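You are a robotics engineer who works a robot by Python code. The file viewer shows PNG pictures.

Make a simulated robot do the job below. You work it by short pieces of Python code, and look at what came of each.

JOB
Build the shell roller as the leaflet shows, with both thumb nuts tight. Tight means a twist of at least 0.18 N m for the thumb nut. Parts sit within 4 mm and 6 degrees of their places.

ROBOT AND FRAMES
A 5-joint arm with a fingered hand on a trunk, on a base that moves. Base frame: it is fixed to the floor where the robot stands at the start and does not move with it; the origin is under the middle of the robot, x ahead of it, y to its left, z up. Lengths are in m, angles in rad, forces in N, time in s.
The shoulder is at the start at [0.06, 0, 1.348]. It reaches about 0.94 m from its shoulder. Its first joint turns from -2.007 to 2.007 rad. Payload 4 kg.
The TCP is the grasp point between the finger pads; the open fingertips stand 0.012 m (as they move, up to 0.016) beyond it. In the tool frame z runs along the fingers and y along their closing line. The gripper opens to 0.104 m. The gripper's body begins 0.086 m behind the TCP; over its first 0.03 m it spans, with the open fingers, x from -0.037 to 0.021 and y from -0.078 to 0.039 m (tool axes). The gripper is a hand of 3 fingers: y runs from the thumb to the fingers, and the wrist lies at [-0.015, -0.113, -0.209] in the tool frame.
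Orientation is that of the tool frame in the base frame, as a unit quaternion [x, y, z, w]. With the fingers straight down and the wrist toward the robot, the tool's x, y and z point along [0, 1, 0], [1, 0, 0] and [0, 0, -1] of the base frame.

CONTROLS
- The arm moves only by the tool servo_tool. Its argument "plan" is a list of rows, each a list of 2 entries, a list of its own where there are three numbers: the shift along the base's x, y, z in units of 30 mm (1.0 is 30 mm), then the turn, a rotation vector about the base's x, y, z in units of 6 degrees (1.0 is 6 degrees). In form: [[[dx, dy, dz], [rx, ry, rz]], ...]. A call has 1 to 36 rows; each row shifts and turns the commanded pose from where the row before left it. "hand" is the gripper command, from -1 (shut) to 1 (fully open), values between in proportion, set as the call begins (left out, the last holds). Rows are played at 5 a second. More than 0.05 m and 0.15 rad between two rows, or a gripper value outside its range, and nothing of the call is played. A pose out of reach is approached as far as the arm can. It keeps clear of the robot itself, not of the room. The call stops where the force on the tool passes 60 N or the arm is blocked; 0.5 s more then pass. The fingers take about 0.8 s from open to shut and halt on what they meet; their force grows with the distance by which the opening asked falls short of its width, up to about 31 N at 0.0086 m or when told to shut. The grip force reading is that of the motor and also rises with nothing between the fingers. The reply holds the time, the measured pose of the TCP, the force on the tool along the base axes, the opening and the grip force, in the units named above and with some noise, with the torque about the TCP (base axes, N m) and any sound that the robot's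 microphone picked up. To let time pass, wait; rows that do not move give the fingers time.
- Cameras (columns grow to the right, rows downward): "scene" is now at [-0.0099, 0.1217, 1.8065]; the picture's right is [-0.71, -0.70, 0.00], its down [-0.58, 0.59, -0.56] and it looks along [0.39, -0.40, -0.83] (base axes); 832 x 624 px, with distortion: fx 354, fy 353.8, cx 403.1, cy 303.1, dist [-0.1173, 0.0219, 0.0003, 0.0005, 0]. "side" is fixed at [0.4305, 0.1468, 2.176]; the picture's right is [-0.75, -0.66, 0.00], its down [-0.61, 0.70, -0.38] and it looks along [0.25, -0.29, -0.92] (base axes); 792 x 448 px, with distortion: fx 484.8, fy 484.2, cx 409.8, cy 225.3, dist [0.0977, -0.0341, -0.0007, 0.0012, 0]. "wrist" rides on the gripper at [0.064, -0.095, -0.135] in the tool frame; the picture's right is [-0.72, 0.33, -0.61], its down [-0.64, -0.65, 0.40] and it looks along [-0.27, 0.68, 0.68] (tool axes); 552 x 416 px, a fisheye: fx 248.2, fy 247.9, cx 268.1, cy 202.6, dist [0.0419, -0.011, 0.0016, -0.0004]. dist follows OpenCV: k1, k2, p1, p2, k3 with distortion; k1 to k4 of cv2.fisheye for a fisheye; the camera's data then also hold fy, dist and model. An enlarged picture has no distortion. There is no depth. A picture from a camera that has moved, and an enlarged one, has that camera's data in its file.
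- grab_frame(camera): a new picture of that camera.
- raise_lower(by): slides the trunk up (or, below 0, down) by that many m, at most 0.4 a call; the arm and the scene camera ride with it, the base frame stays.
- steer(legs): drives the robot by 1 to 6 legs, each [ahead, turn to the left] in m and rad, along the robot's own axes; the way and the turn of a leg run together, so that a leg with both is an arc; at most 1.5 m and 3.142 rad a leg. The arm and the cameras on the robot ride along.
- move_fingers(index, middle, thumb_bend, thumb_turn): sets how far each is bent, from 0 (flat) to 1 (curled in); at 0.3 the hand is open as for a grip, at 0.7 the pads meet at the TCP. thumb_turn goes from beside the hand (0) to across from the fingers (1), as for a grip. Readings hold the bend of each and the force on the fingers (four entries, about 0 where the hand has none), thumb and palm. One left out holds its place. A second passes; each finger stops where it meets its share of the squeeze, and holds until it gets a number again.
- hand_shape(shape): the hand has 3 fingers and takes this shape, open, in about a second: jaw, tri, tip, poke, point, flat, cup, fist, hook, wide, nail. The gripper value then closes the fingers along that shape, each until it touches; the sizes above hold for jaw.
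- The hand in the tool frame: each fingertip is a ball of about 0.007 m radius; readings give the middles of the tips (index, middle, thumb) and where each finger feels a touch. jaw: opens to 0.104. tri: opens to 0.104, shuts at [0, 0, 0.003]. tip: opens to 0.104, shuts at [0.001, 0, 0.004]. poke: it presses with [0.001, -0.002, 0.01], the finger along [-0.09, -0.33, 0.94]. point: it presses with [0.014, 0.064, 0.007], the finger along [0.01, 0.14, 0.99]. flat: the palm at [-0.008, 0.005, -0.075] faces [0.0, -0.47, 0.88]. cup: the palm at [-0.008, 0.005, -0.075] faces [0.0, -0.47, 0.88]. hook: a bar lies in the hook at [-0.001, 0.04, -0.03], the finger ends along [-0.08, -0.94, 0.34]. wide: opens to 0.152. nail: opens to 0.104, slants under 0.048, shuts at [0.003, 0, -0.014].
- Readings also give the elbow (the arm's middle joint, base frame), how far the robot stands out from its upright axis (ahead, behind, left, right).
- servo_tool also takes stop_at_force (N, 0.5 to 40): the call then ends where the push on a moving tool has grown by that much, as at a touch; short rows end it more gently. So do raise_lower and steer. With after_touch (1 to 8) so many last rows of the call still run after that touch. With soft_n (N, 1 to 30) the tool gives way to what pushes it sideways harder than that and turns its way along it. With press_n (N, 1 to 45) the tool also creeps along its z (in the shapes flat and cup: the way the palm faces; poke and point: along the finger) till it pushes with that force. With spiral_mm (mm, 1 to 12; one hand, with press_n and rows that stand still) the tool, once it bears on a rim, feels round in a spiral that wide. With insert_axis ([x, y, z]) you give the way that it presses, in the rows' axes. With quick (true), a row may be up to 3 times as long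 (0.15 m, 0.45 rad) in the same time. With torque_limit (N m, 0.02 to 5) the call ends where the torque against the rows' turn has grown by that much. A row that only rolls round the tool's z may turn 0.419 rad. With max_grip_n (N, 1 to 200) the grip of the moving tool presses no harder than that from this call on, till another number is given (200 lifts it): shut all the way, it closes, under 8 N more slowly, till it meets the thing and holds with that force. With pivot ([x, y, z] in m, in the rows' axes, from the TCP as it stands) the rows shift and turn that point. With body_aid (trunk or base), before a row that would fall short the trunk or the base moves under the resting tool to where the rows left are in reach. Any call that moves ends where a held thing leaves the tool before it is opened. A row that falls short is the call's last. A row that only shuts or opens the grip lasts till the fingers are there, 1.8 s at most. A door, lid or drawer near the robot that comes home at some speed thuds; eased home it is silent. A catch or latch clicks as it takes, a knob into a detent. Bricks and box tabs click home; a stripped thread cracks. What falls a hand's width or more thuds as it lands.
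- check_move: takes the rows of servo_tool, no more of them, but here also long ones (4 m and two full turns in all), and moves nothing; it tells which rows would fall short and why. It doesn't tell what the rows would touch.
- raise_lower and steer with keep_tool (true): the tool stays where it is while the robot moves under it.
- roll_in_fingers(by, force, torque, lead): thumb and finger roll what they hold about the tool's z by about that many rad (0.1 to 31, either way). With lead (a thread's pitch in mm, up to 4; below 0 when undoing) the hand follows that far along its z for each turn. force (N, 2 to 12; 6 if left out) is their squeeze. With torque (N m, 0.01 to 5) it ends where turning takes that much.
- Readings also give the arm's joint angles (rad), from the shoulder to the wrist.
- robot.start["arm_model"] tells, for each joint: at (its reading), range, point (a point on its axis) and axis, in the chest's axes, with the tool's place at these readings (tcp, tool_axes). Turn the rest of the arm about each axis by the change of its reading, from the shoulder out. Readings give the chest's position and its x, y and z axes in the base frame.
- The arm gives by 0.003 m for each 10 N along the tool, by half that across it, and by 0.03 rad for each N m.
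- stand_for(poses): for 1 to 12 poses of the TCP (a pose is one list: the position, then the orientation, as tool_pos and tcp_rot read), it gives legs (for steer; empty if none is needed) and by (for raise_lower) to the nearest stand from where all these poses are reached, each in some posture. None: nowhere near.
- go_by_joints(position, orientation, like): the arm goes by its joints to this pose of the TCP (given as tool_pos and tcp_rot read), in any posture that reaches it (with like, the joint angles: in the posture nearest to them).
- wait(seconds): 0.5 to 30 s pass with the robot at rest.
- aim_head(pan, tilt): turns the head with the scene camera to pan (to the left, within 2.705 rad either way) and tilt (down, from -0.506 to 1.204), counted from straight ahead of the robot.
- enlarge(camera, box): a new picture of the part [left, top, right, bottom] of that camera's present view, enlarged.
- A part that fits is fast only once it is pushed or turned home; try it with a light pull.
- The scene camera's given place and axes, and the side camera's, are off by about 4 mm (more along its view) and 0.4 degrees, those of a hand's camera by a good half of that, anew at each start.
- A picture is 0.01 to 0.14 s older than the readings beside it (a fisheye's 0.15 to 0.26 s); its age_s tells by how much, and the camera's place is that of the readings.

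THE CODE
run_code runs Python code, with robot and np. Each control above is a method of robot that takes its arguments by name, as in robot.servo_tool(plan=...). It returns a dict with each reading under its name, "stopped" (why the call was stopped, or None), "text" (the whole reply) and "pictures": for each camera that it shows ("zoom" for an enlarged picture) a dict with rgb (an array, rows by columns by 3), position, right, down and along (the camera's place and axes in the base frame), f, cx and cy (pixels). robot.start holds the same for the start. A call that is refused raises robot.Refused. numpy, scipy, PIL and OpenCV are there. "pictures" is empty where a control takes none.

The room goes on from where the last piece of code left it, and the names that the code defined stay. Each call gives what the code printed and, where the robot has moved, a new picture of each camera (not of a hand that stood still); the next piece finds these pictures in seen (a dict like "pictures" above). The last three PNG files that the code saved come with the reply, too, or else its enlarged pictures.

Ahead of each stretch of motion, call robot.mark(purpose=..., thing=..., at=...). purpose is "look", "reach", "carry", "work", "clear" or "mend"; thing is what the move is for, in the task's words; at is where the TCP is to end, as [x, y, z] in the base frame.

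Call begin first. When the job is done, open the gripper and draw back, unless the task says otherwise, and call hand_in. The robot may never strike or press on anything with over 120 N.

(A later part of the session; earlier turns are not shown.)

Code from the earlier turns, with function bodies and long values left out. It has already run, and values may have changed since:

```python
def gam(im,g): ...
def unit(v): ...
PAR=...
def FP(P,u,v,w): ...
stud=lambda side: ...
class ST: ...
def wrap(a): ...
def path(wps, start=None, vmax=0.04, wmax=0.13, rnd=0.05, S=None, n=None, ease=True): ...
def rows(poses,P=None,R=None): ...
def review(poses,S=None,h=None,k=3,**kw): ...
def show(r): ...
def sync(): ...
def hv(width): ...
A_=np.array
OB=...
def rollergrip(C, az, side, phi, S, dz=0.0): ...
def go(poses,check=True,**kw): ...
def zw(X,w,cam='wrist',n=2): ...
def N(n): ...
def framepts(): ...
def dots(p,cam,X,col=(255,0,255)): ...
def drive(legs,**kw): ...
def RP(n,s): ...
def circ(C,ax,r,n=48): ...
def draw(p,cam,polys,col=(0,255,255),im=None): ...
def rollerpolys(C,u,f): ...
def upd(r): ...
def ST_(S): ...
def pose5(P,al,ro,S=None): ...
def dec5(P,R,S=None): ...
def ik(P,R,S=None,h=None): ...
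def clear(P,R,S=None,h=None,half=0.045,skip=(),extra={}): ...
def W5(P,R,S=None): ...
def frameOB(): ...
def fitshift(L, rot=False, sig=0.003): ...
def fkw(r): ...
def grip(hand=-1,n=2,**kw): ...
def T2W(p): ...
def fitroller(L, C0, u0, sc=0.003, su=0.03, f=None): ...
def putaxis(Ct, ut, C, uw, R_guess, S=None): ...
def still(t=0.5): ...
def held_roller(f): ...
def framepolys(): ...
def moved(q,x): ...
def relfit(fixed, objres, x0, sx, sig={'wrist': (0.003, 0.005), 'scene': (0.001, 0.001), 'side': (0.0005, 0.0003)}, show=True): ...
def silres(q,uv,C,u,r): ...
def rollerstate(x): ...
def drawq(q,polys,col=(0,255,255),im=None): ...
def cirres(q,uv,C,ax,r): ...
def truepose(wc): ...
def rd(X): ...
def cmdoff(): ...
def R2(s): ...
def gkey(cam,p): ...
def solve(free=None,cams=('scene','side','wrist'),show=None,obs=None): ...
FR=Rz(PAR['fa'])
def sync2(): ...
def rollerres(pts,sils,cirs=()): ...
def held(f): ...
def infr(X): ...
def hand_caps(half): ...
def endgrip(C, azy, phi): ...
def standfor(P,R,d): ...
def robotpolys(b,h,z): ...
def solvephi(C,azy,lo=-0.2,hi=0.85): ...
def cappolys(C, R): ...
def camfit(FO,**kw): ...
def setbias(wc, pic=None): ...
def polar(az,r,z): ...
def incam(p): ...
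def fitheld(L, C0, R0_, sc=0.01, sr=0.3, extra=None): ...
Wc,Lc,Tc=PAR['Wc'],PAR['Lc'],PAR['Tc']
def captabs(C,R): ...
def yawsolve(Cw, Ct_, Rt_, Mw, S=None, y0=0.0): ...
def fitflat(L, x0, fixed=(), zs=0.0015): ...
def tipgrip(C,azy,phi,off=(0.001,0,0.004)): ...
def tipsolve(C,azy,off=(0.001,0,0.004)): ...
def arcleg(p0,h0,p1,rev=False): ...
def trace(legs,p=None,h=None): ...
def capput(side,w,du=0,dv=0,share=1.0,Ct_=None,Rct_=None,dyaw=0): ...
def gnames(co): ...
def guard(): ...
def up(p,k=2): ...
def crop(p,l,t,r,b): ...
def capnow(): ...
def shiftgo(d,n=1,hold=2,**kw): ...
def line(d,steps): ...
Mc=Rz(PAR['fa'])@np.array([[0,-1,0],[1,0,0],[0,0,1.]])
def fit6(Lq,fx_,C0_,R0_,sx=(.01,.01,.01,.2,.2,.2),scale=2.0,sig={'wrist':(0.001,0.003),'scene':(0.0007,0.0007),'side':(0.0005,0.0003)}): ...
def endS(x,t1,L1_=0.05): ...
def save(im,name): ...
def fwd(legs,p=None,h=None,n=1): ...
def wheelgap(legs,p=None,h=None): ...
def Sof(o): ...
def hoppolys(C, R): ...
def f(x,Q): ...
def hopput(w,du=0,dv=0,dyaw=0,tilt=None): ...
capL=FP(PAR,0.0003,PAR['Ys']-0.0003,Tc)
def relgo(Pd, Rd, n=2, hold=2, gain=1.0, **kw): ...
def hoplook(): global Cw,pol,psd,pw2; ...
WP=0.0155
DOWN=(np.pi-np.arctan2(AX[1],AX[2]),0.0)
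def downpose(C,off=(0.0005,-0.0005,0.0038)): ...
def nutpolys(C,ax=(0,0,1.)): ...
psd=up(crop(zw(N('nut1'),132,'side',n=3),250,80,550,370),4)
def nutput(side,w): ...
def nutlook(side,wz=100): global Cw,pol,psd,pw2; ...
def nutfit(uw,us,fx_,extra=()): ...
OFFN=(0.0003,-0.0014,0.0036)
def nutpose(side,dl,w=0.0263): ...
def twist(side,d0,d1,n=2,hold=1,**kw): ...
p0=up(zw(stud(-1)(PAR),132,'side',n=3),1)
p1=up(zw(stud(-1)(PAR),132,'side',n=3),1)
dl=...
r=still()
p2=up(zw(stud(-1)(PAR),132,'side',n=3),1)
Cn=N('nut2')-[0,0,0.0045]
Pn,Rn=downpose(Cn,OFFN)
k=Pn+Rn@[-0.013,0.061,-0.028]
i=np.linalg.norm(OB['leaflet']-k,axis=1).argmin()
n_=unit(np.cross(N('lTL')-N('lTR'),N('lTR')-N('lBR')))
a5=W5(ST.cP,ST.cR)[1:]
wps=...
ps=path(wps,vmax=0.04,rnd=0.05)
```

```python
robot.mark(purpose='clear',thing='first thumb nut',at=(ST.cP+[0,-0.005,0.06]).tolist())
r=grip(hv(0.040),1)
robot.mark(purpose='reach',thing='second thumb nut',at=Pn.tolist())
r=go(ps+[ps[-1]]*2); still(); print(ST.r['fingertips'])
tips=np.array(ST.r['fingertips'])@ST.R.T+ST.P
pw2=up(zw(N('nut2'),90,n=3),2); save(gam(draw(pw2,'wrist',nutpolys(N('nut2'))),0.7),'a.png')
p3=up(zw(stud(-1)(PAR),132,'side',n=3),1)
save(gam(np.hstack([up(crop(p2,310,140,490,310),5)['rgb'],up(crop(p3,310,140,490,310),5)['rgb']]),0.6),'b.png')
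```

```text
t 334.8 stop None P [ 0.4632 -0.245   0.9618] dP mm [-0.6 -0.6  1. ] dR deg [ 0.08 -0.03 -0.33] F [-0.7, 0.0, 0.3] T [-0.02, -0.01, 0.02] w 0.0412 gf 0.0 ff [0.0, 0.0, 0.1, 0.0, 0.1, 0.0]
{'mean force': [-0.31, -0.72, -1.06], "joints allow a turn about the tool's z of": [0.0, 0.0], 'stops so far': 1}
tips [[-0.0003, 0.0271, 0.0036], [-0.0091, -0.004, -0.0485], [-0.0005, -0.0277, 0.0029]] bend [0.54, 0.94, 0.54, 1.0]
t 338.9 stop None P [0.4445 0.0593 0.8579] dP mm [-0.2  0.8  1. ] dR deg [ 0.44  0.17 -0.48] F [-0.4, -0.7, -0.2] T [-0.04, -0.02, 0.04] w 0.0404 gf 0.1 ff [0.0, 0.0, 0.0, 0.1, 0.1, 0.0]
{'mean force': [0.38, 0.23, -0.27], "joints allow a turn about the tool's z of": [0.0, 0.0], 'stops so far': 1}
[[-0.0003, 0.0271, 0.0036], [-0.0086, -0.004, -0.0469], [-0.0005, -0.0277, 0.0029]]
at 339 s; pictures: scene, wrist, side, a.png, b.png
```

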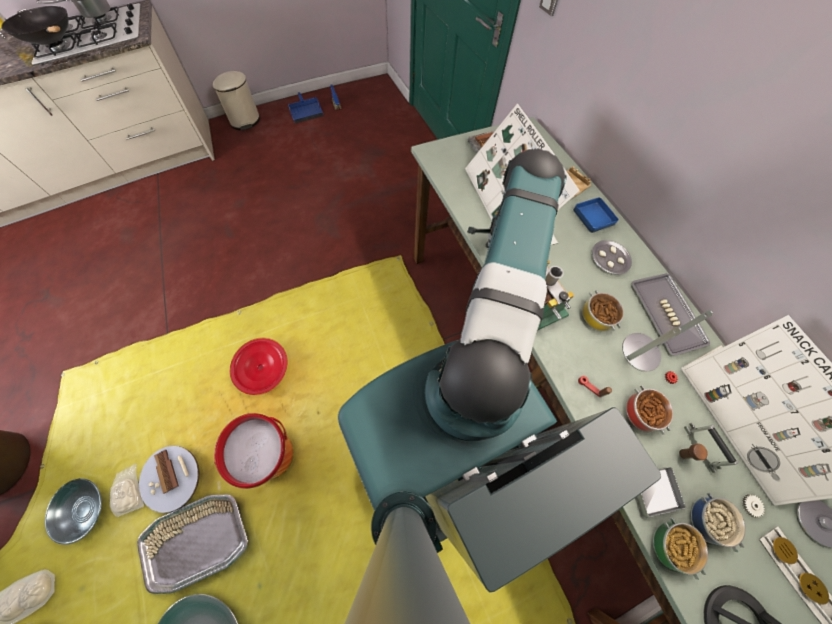

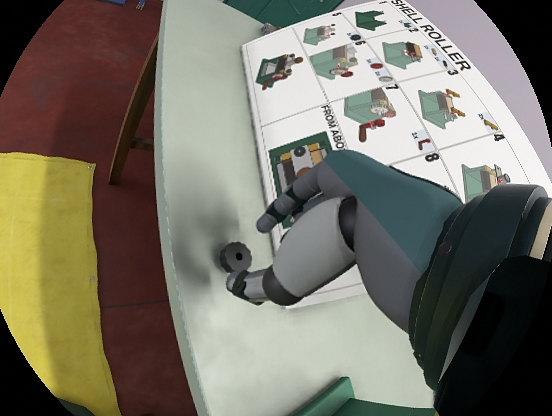

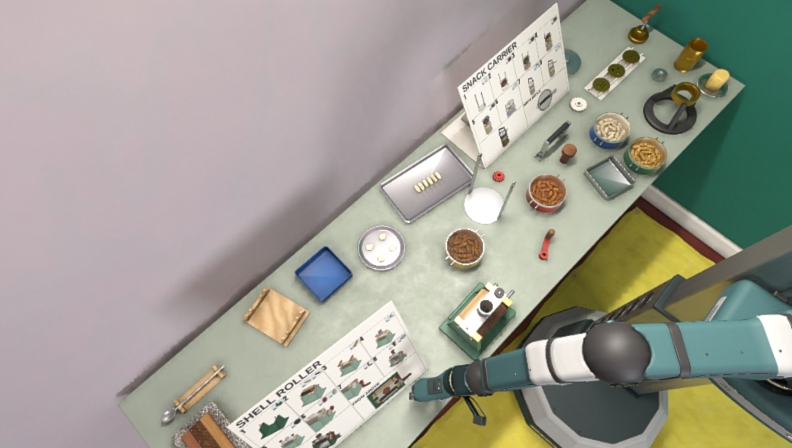

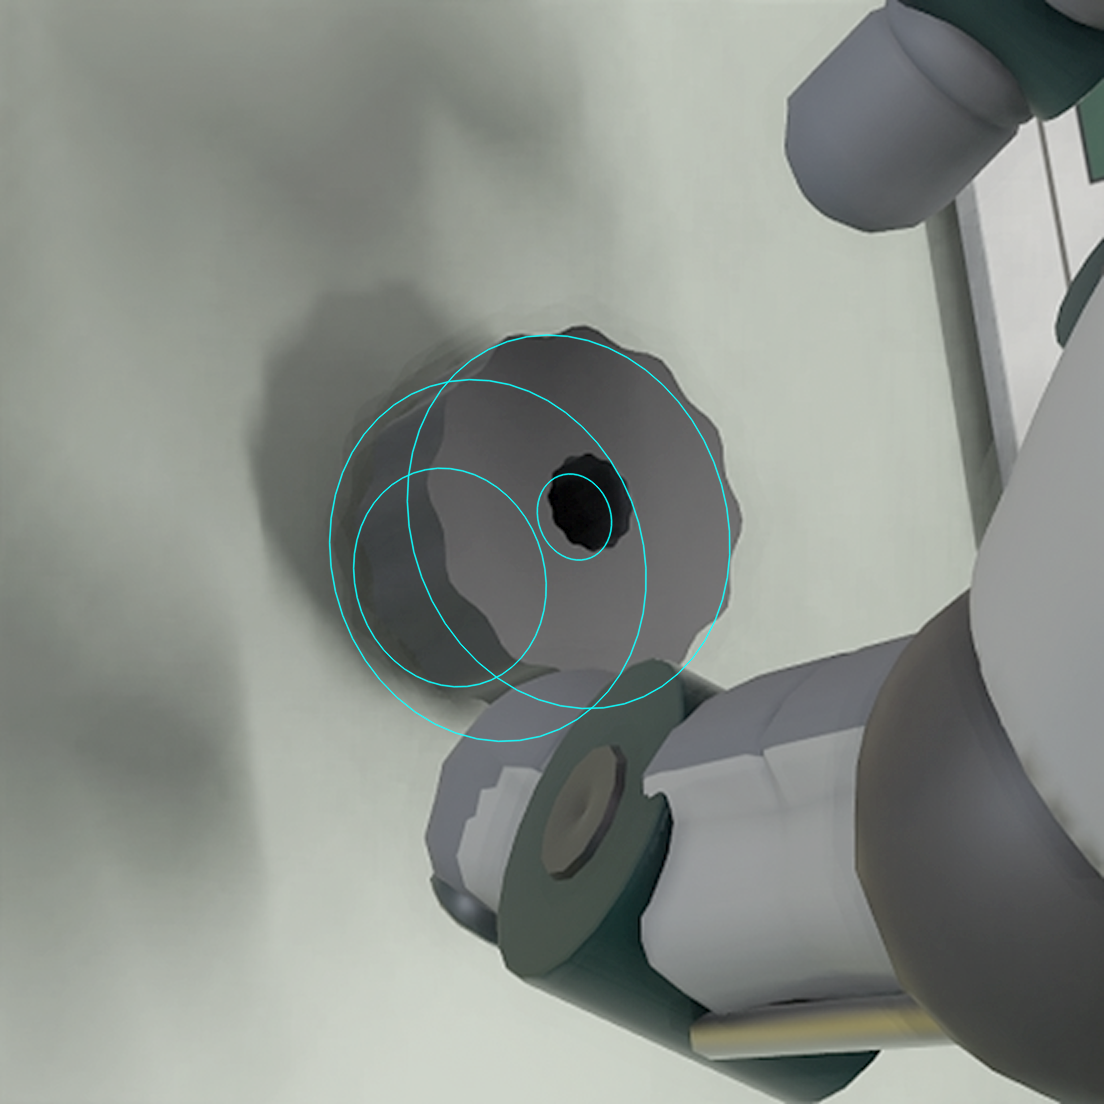

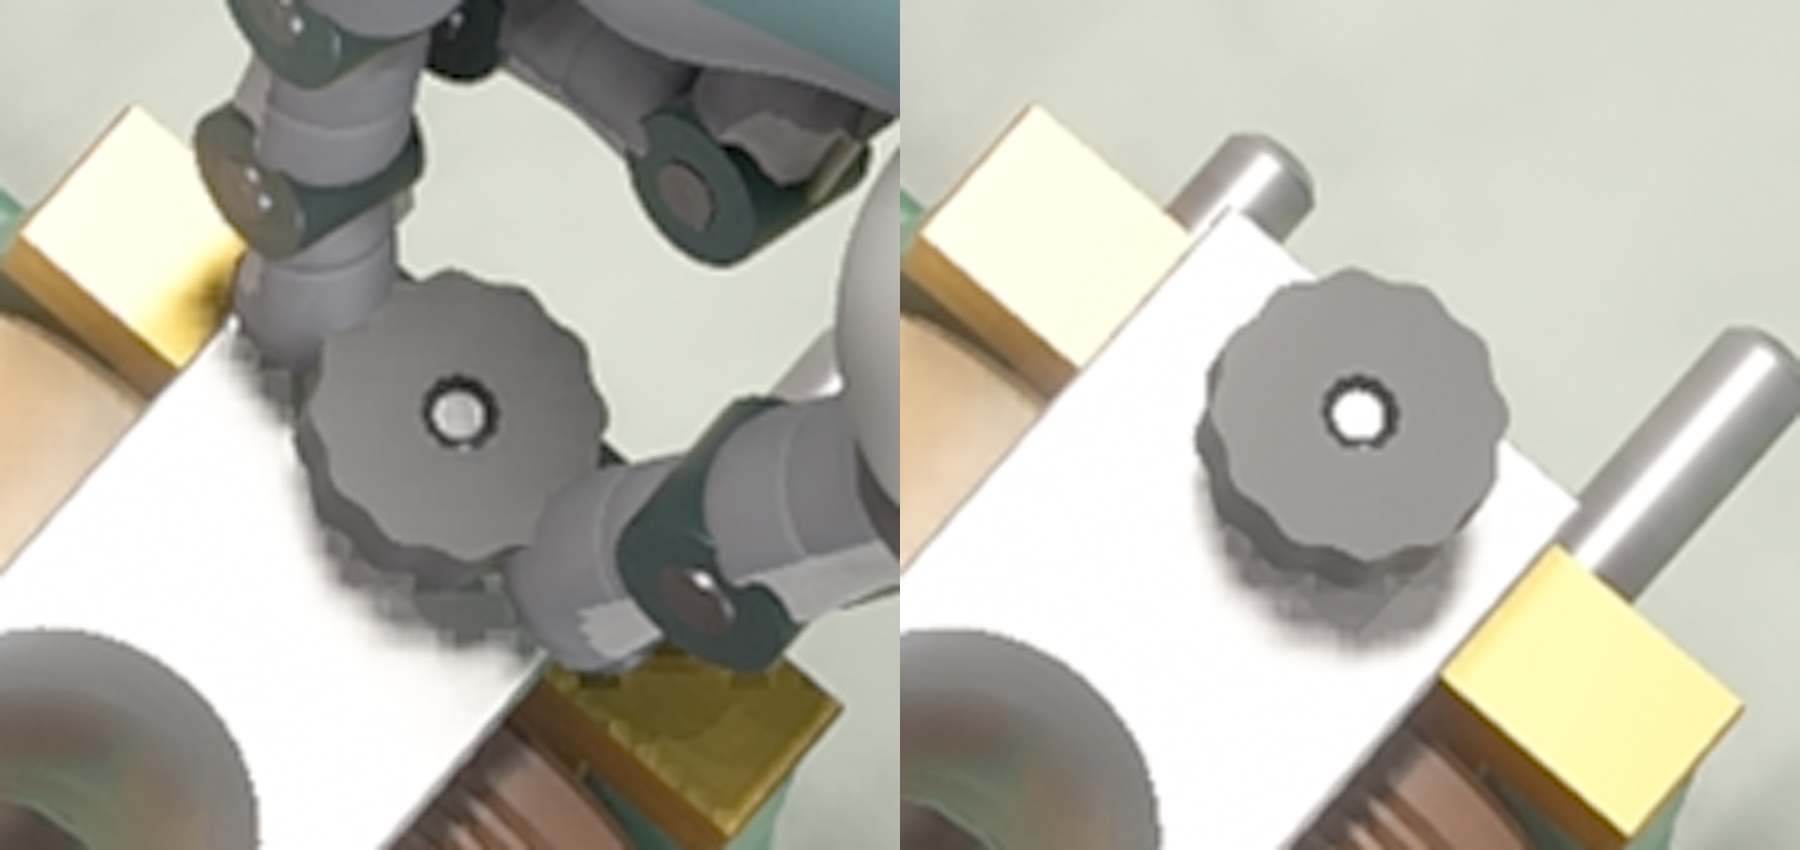

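```python
d=Pn+A_([0,0,0.0006])-ST.P+ST.R[:,1]*0.0005-ST.R[:,0]*0.0003
r=go(line(None,[d*0.35,d*0.35,d*0.2,d*0.1,d*0])); print((ST.P-Pn)*1000)
r=grip(-1,2,max_grip_n=9); print(r['touch'],ST.P-Pn)
ok=all(t is not None and t[2]<0.007 for t in (r['touch'][0],r['touch'][2]))
if ok:
    Cnt=A_([0.0003,-0.0018,-0.0012]); Pa,Ra=nutput(1,0.030+0.016+0.005)
    robot.mark(purpose='carry',thing='second thumb nut',at=nutput(1,0.036)[0].tolist())
    wps=[(ST.cP+[-0.005,0,0.10],)+DOWN,(A_([0.45,-0.04,1.02]),)+DOWN,(Pa+[0,0,0.035],)+DOWN,(Pa,)+DOWN]
    ps=path(wps,vmax=0.036,rnd=0.05); review(ps)
    r=go(ps+[ps[-1]]*2); still(); print(ST.r['touch'],ST.r['fingertips'],ST.r['wrist_force']); nutlook(1)
```

```text
t 340.5 stop None P [0.4455 0.0583 0.8346] dP mm [-0.2  0.4  2.2] dR deg [ 0.41  0.08 -0.48] F [-0.7, -0.2, 0.7] T [0.0, -0.01, -0.03] w 0.0404 gf 0.2 ff [0.0, 0.0, 0.1, 0.1, 0.0, 0.0]
{"joints allow a turn about the tool's z of": [0.0, 0.0], 'stops so far': 1}
[ 0.7503 -0.1693  1.6709]
t 342.0 stop None P [0.4454 0.0583 0.8347] dP mm [-0.3  0.4  2.3] dR deg [ 0.46  0.18 -0.38] F [-0.5, -0.4, 0.2] T [0.0, 0.02, 0.0] w 0.0217 gf 9.2 ff [7.3, 0.1, 0.0, 0.1, 7.4, 0.0]
{'mean force': [0.06, -0.11, 0.04], 'touch': [[0.0017, 0.0115, 0.0041], None, [0.0022, -0.0141, 0.003]], "joints allow a turn about the tool's z of": [0.0, 0.0], 'stops so far': 1}
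tips [[0.0014, 0.0149, 0.0039], [-0.0092, -0.0042, -0.0502], [-0.0006, -0.0199, 0.0035]] bend [0.63, 0.95, 0.61, 1.0]
[[0.0017, 0.0115, 0.0041], None, [0.0022, -0.0141, 0.003]] [ 0.0007 -0.0002  0.0018]
13 rows; clear [(0.008, 'leaflet', 'f2t', 0), (0.013, 'table', 'f1t', 0), (0.025, 'hopper', 'thumb', 11)]
 q min [ 0.79  0.83  1.36 -0.4  -0.    0.44] max [ 1.06  1.4   2.01 -0.25  0.    0.59]
t 345.2 stop None P [ 0.4673 -0.1211  0.9794] dP mm [-0.6 -0.8 -0.3] dR deg [ 0.41  0.02 -0.47] F [-0.2, 0.3, -0.8] T [0.03, 0.01, 0.01] w 0.0208 gf 8.9 ff [7.4, 0.0, 0.0, 0.0, 7.6, 0.0]
{'mean force': [-0.03, 0.19, -0.54], 'touch': [[0.0009, 0.0105, 0.0042], None, [0.0021, -0.0141, 0.0026]], "joints allow a turn about the tool's z of": [0.0, 0.0], 'stops so far': 1}
[[0.0016, 0.0112, 0.004], None, [0.0025, -0.0141, 0.0026]] [[0.0002, 0.0153, 0.0033], [-0.0074, -0.0024, -0.0587], [0.0002, -0.0191, 0.0028]] [0.2, -0.4, -0.8]
nut top [-0.0008  0.0602  0.0507] axis [ 0.0006 -0.0072  1.    ]
at 346 s; pictures: scene, wrist, side, a.png, b.png, c.png
```

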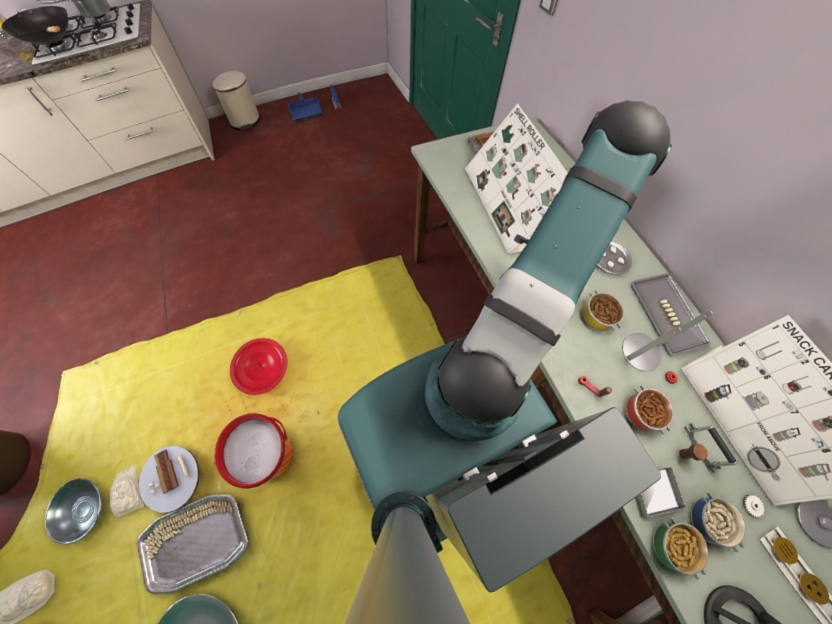

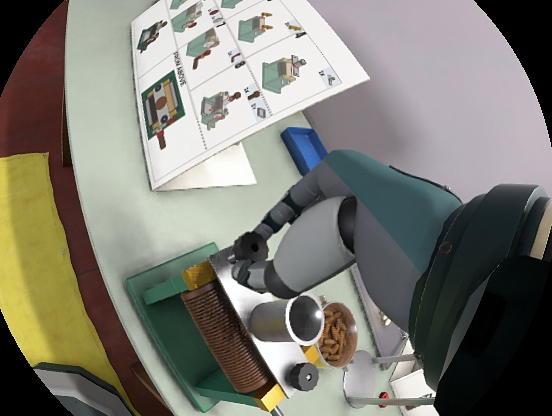

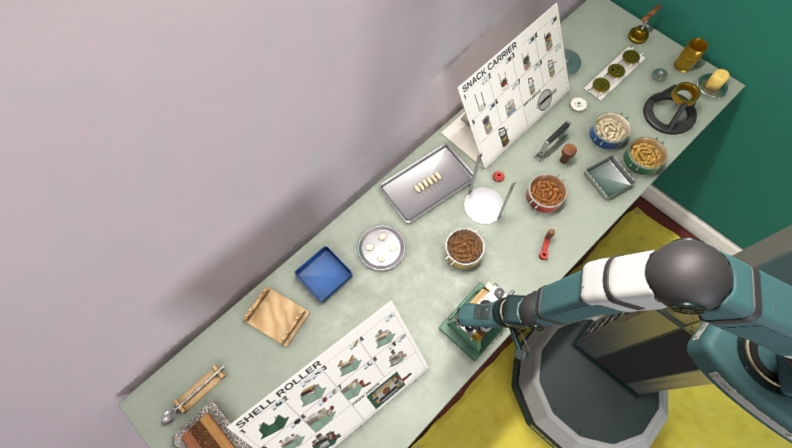

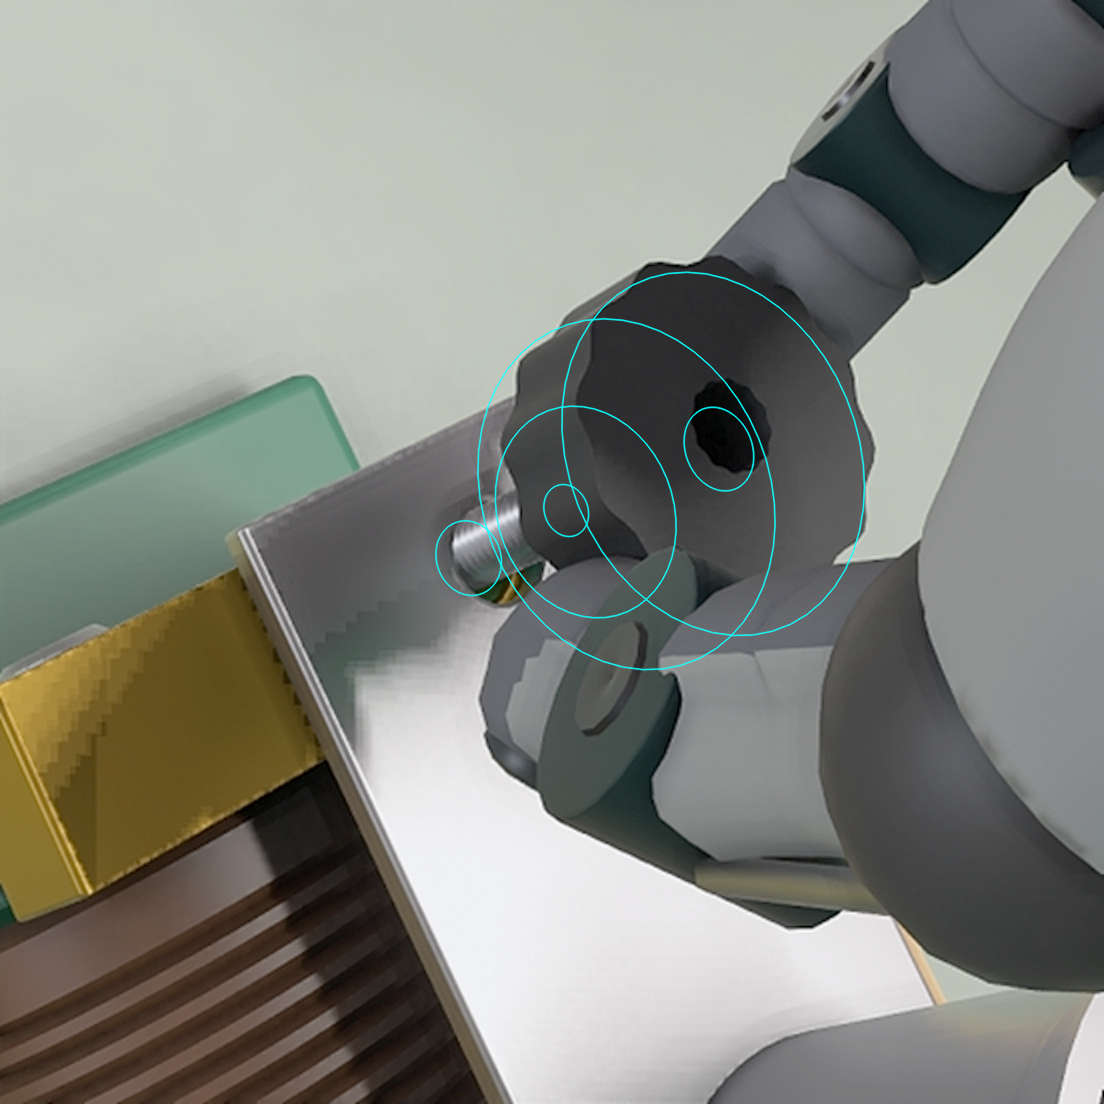

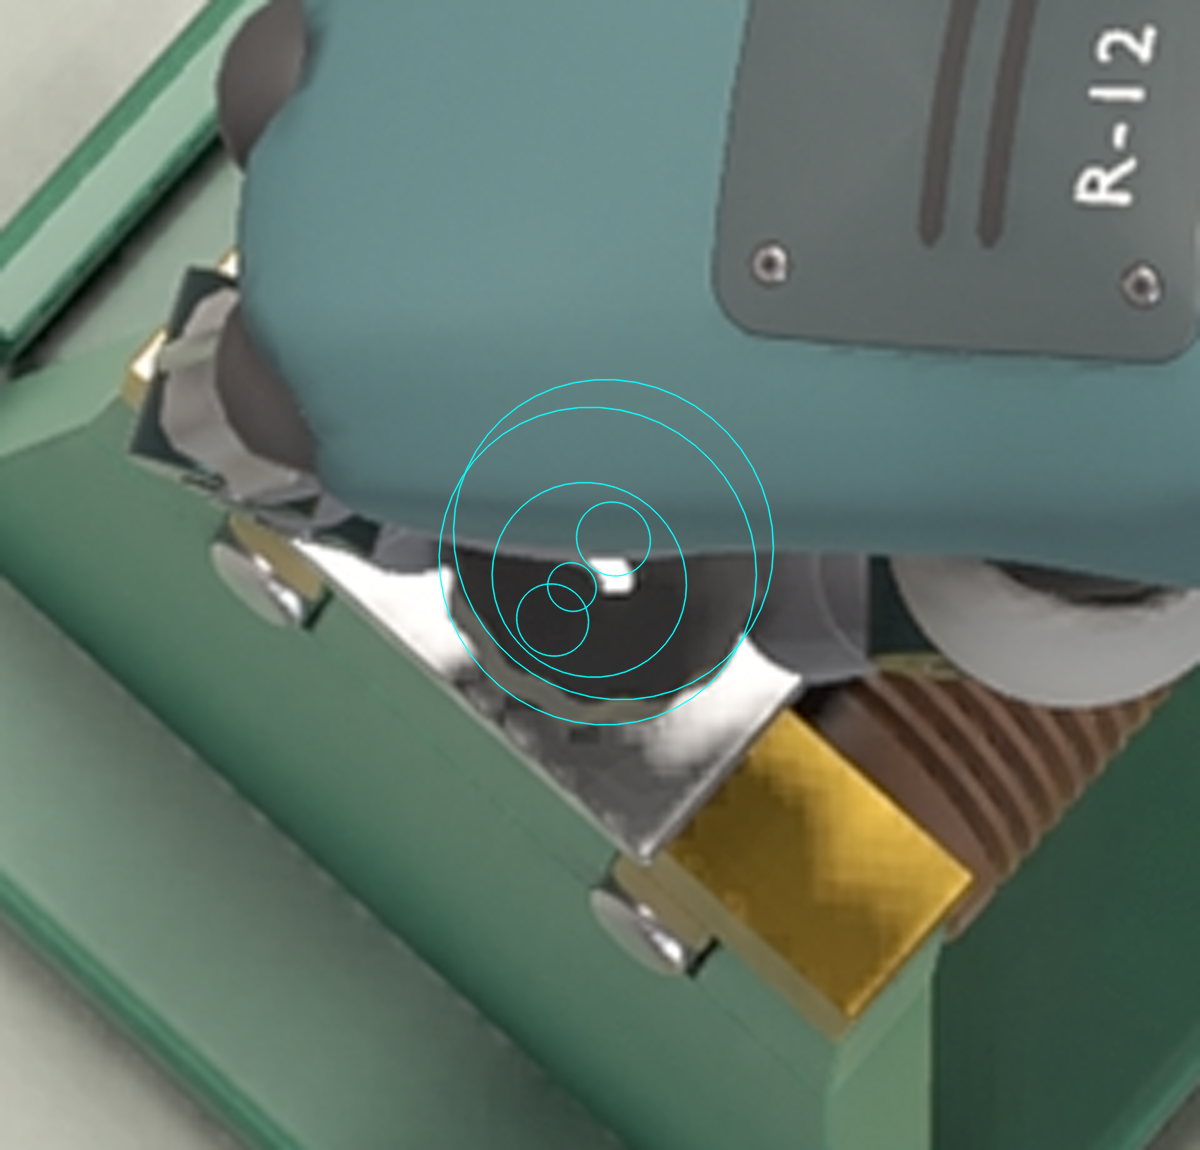

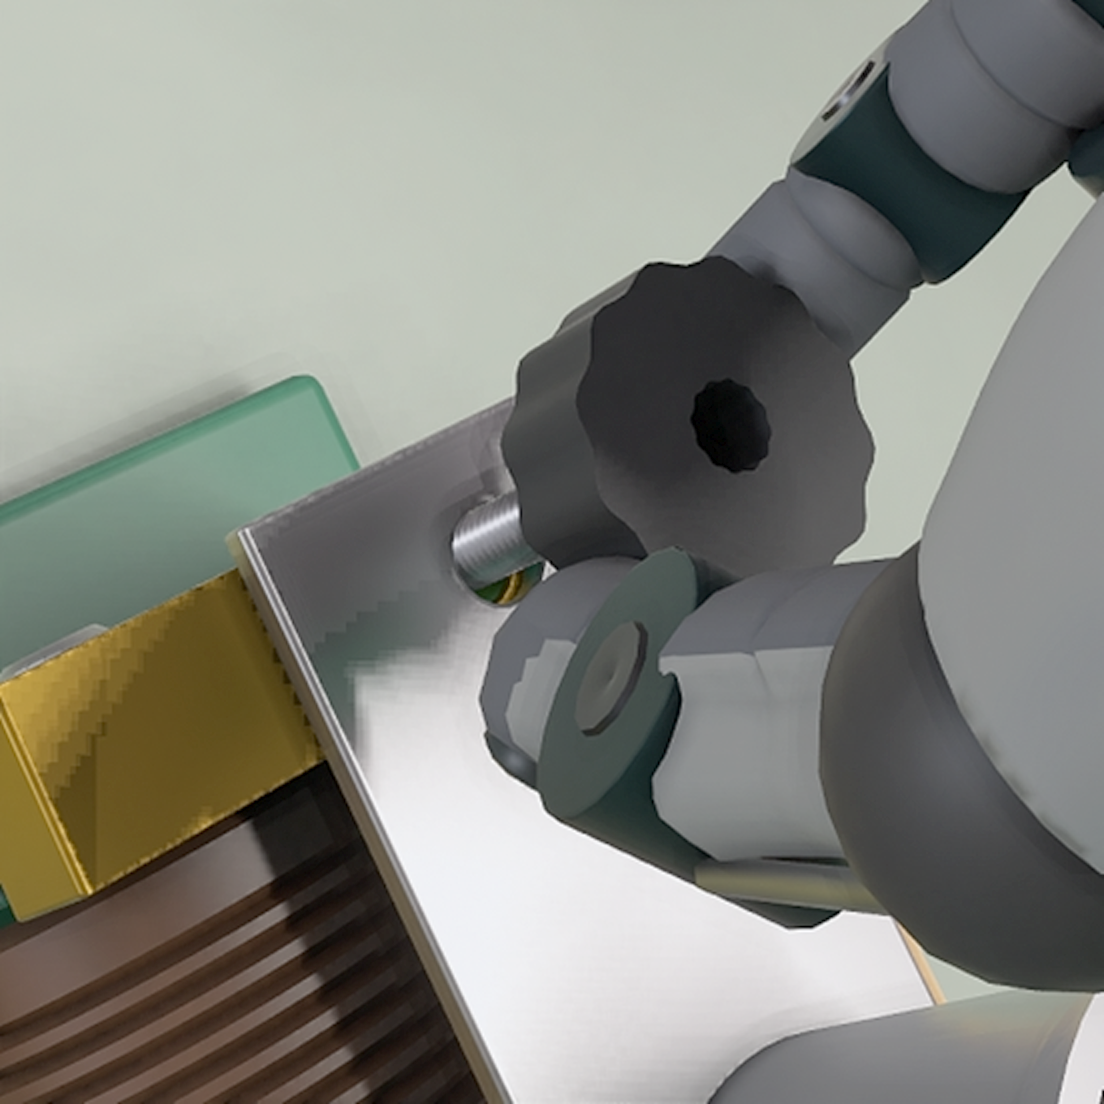

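```python
fx_=[('wrist',pw2,(90,893),capL+Mc@[-Wc,Lc,0]),('wrist',pw2,(484,551),FP(PAR,0,PAR['Ys'],WP)),('side',psd,(972,878),capL+Mc@[-Wc,Lc,0]),('side',psd,(849,1016),capL+Mc@[Wc,Lc,0])]
Cf=nutfit((731,426),(609,549),fx_); print(infr(Cf)); Cnt=ST.R.T@(Cf-ST.P); print(Cnt)
e=A_([0,PAR['Ys'],0])-infr(Cf); e[2]=0
if np.linalg.norm(e)<0.0016:
    st=[list(FR@e*1.1+[0,0,-0.0015]),[0,0,-0.0015]]+[[0,0,-0.001]]*3+[[0,0,-0.002]]*4+[[0,0,-0.001]]*2
    r=go(line(None,st),stop_at_force=2.5); still(); print(ST.r['wrist_force'],ST.r['touch'],ST.r['finger forces']); nutlook(1)
```

```text
fixed res [-1.  1.  2. -1. -2.  0.  2.  0.]
obj res [-1. -0.  0. -1.]
x [-0.5  1.2  1. ] sd [0.3 0.2 0.6]
wrist cam [-3.   0.3  1.7 -0.  -0.2 -0. ] scene [-0. -0. -0. -0. -0. -0.]
[-0.0013  0.0614  0.0517]
[ 0.0016 -0.0017 -0.0022]
t 348.2 stop None P [ 0.4691 -0.1212  0.9639] dP mm [-0.3 -0.4  0.2] dR deg [ 0.26 -0.02 -0.35] F [0.4, 0.7, 0.8] T [-0.01, -0.03, -0.02] w 0.0203 gf 9.2 ff [7.9, 0.0, 0.0, 0.0, 7.8, 0.0]
{'touch': [[0.0009, 0.0115, 0.0036], None, [0.0008, -0.0138, 0.0028]], "joints allow a turn about the tool's z of": [0.0, 0.0], 'stops so far': 1}
[0.7, 0.0, 0.5] [[0.0012, 0.0115, 0.0041], None, [0.0016, -0.0141, 0.0032]] [7.8, 0.1, 0.1, 0.0, 7.8, 0.0]
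nut top [0.0008 0.0615 0.0363] axis [-0.0002 -0.0045  1.    ]
at 349 s; pictures: scene, wrist, side, a.png, b.png, c.png
```

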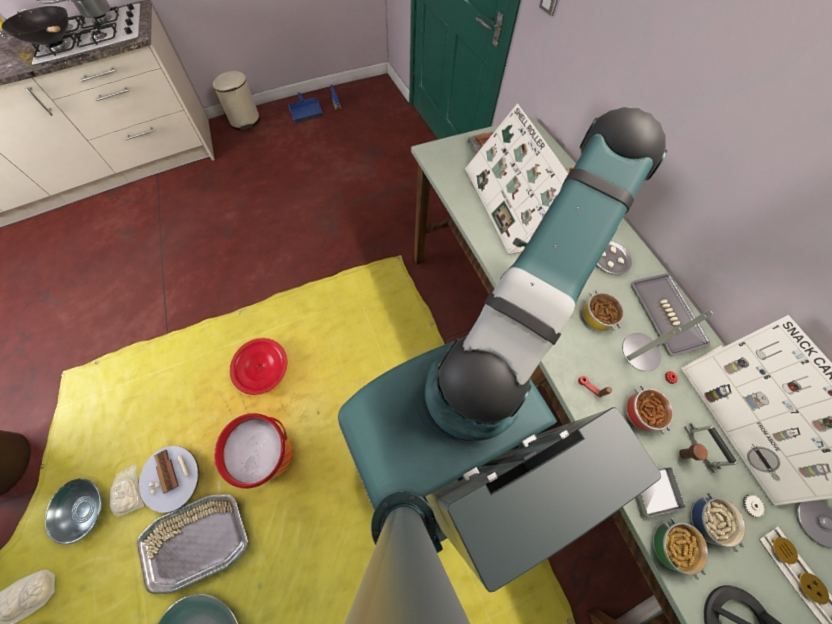

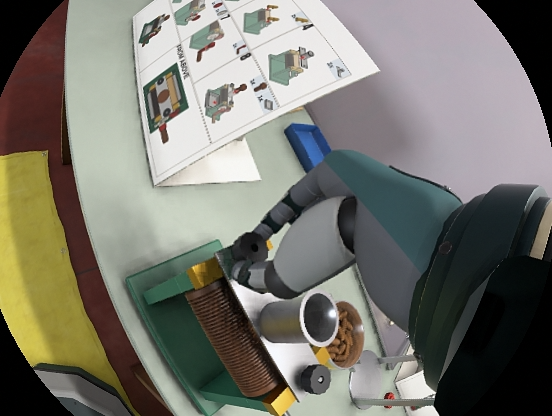

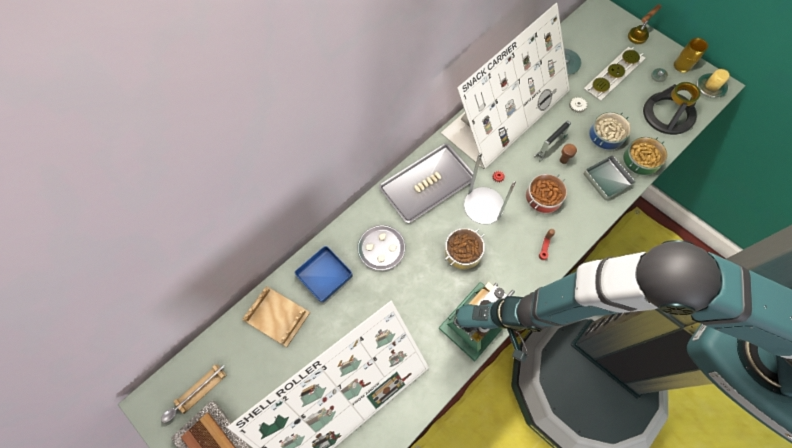

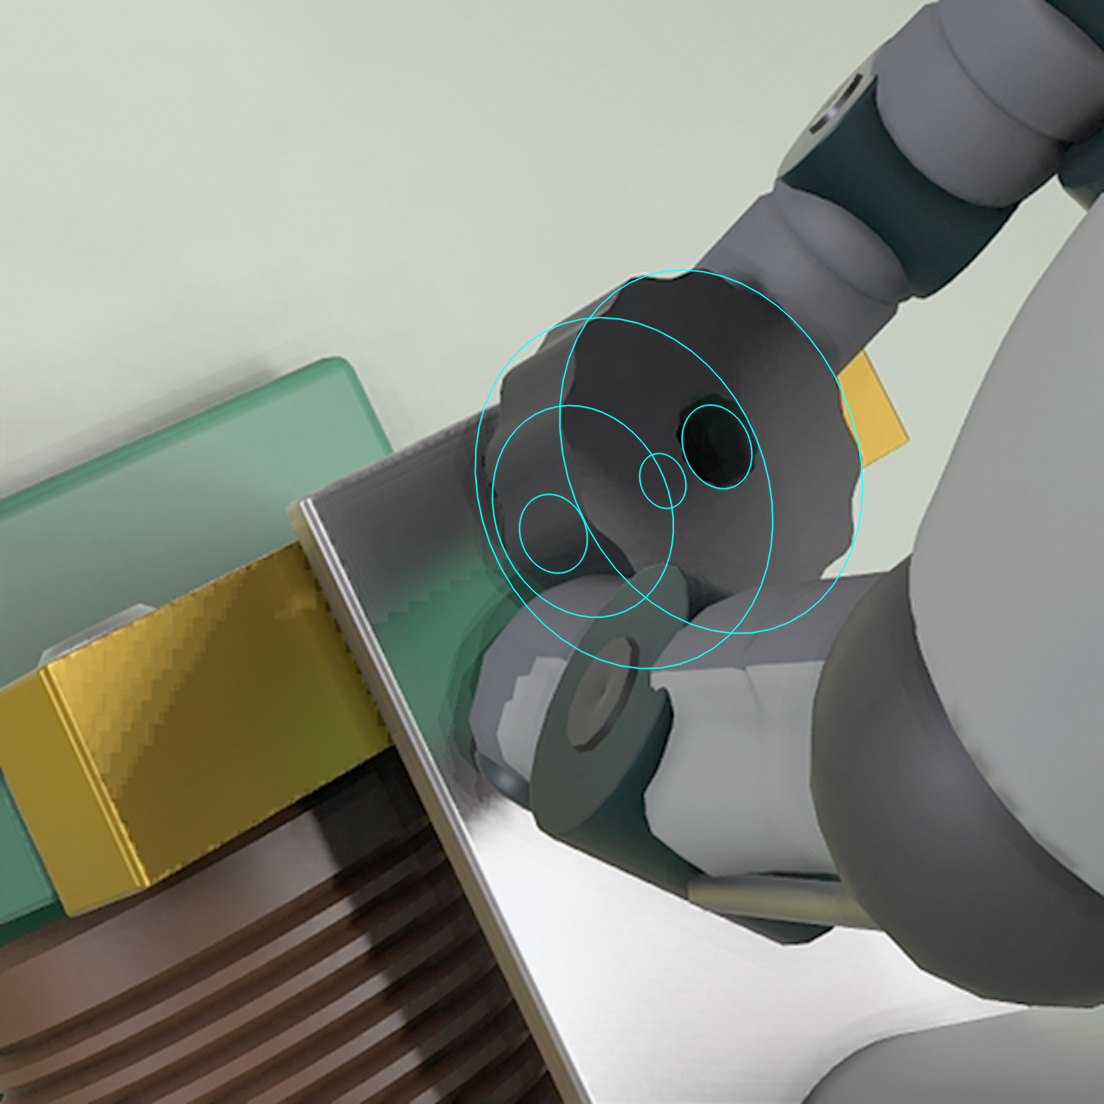

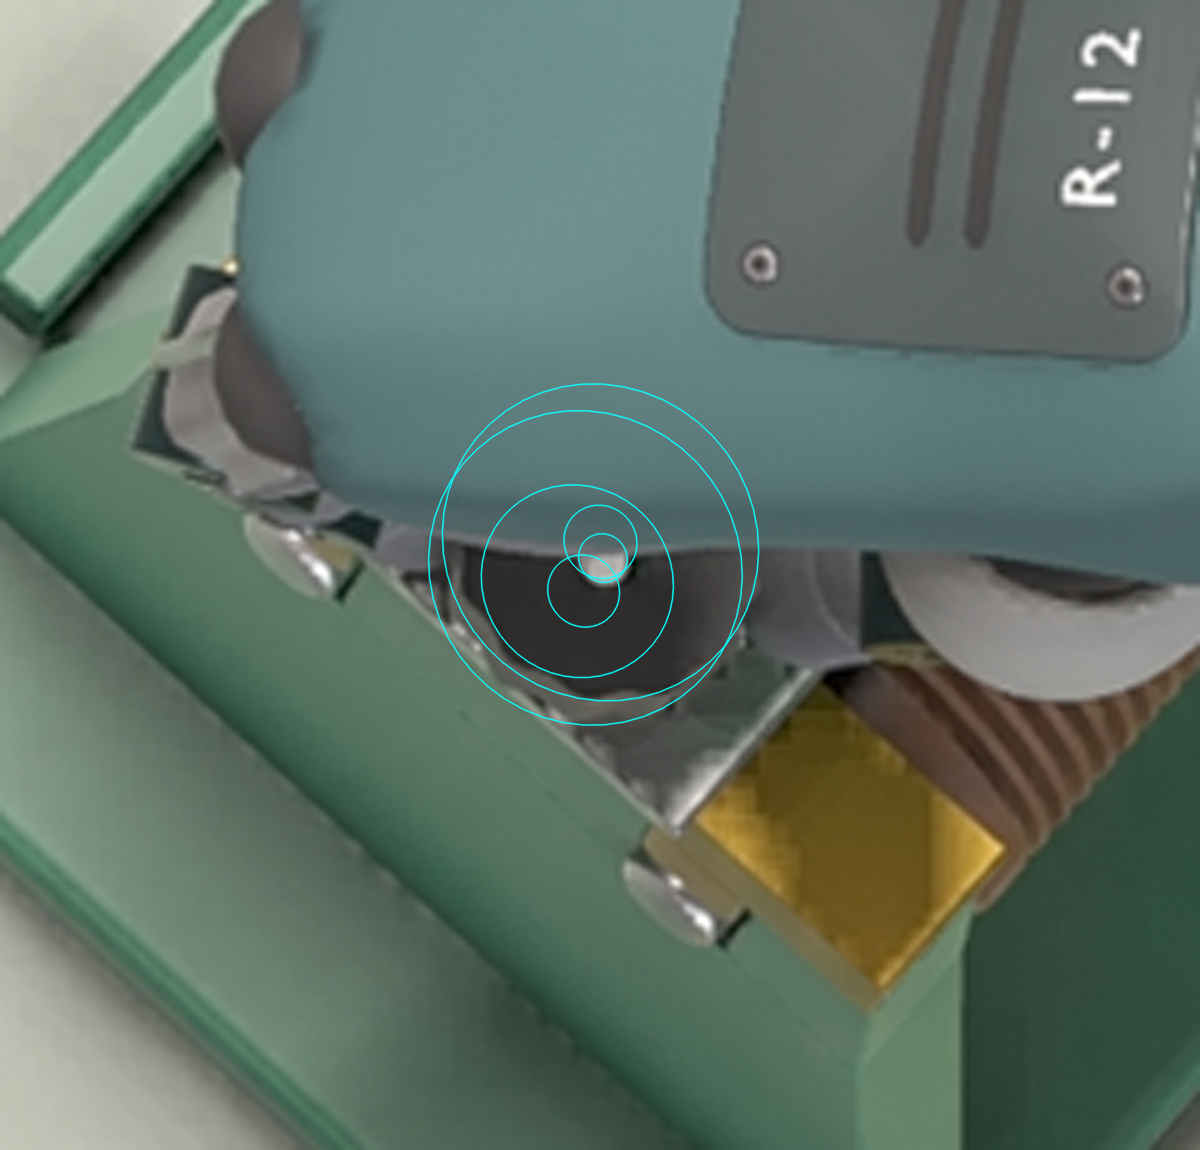

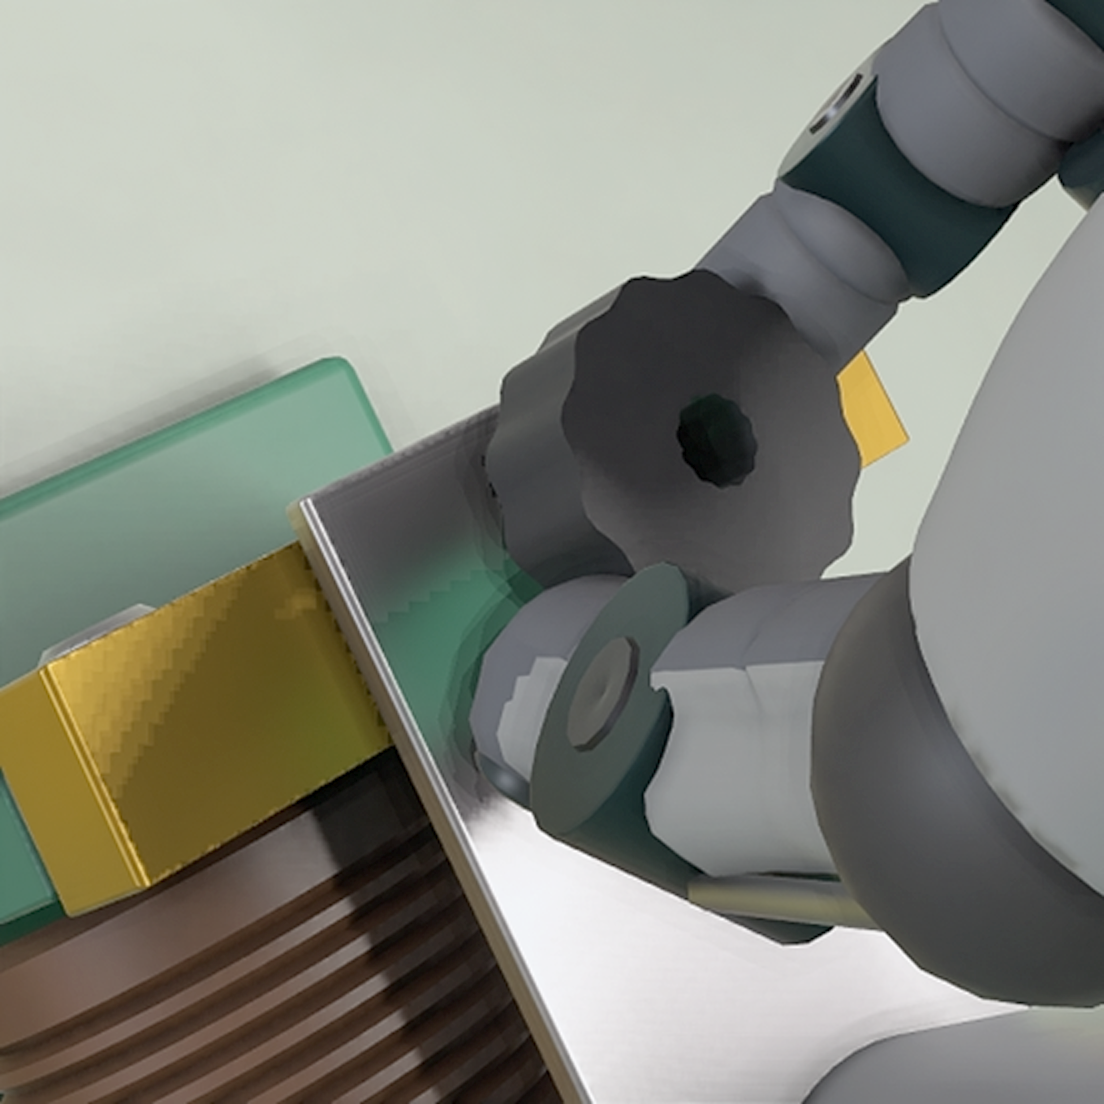

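```python
robot.mark(purpose='work',thing='second thumb nut',at=(ST.P-[0,0,0.0025]).tolist())
r=upd(robot.roll_in_fingers(by=24,lead=0.7,force=11)); print(r['text']); sync2(); still(); nutlook(1)
```

```text
t: 409.9
tool_pos: [0.4702, -0.1215, 0.96]
tcp_rot: [0.514, 0.858, 0.002, -0.001]
wrist_force: [1.7, -1.2, 4.3]
mean force: [1.35, -0.92, 3.65]
torque: [-0.02, 0.06, 0.02]
gripper_width: 0.0192
gripper_force: 9.2
shape: tip
bend: [0.65, 0.98, 0.61, 1.0]
finger forces: [10.5, 0.0, 0.0, 0.1, 12.3, 0.1]
fingertips: [[0.0018, 0.0131, 0.004], [-0.0072, -0.0003, -0.0544], [-0.0004, -0.0205, 0.0028]]
touch: [[0.0024, 0.0101, 0.0041], -, [0.0017, -0.0176, 0.0066]]
joint angles: [1.066, 0.984, 0.0, 1.946, 0.0, -0.436, 0.007]
elbow: [0.2803, -0.2392, 1.506]
trunk travel left (down, up): [-0.861, 0.129]
robot x, y, heading: [0.014, -0.4455, 1.563]
stands out: [0.367, 0.286, 0.326, 0.502]
chest position: [0.0122, -0.4463, 1.3499]
chest axes: [[0.0086, 1.0, 0.0002], [-1.0, 0.0086, 0.0], [0.0, -0.0002, 1.0]]
head pan, tilt: [-0.45, 1.1]
stops so far: 1
fingers rolled: 19.53
strokes: 28
stopped: the wrist has no room to roll
nut top [0.0017 0.061  0.0326] axis [-0.0002 -0.0045  1.    ]
at 410 s; pictures: scene, wrist, side, a.png, b.png, c.png
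```

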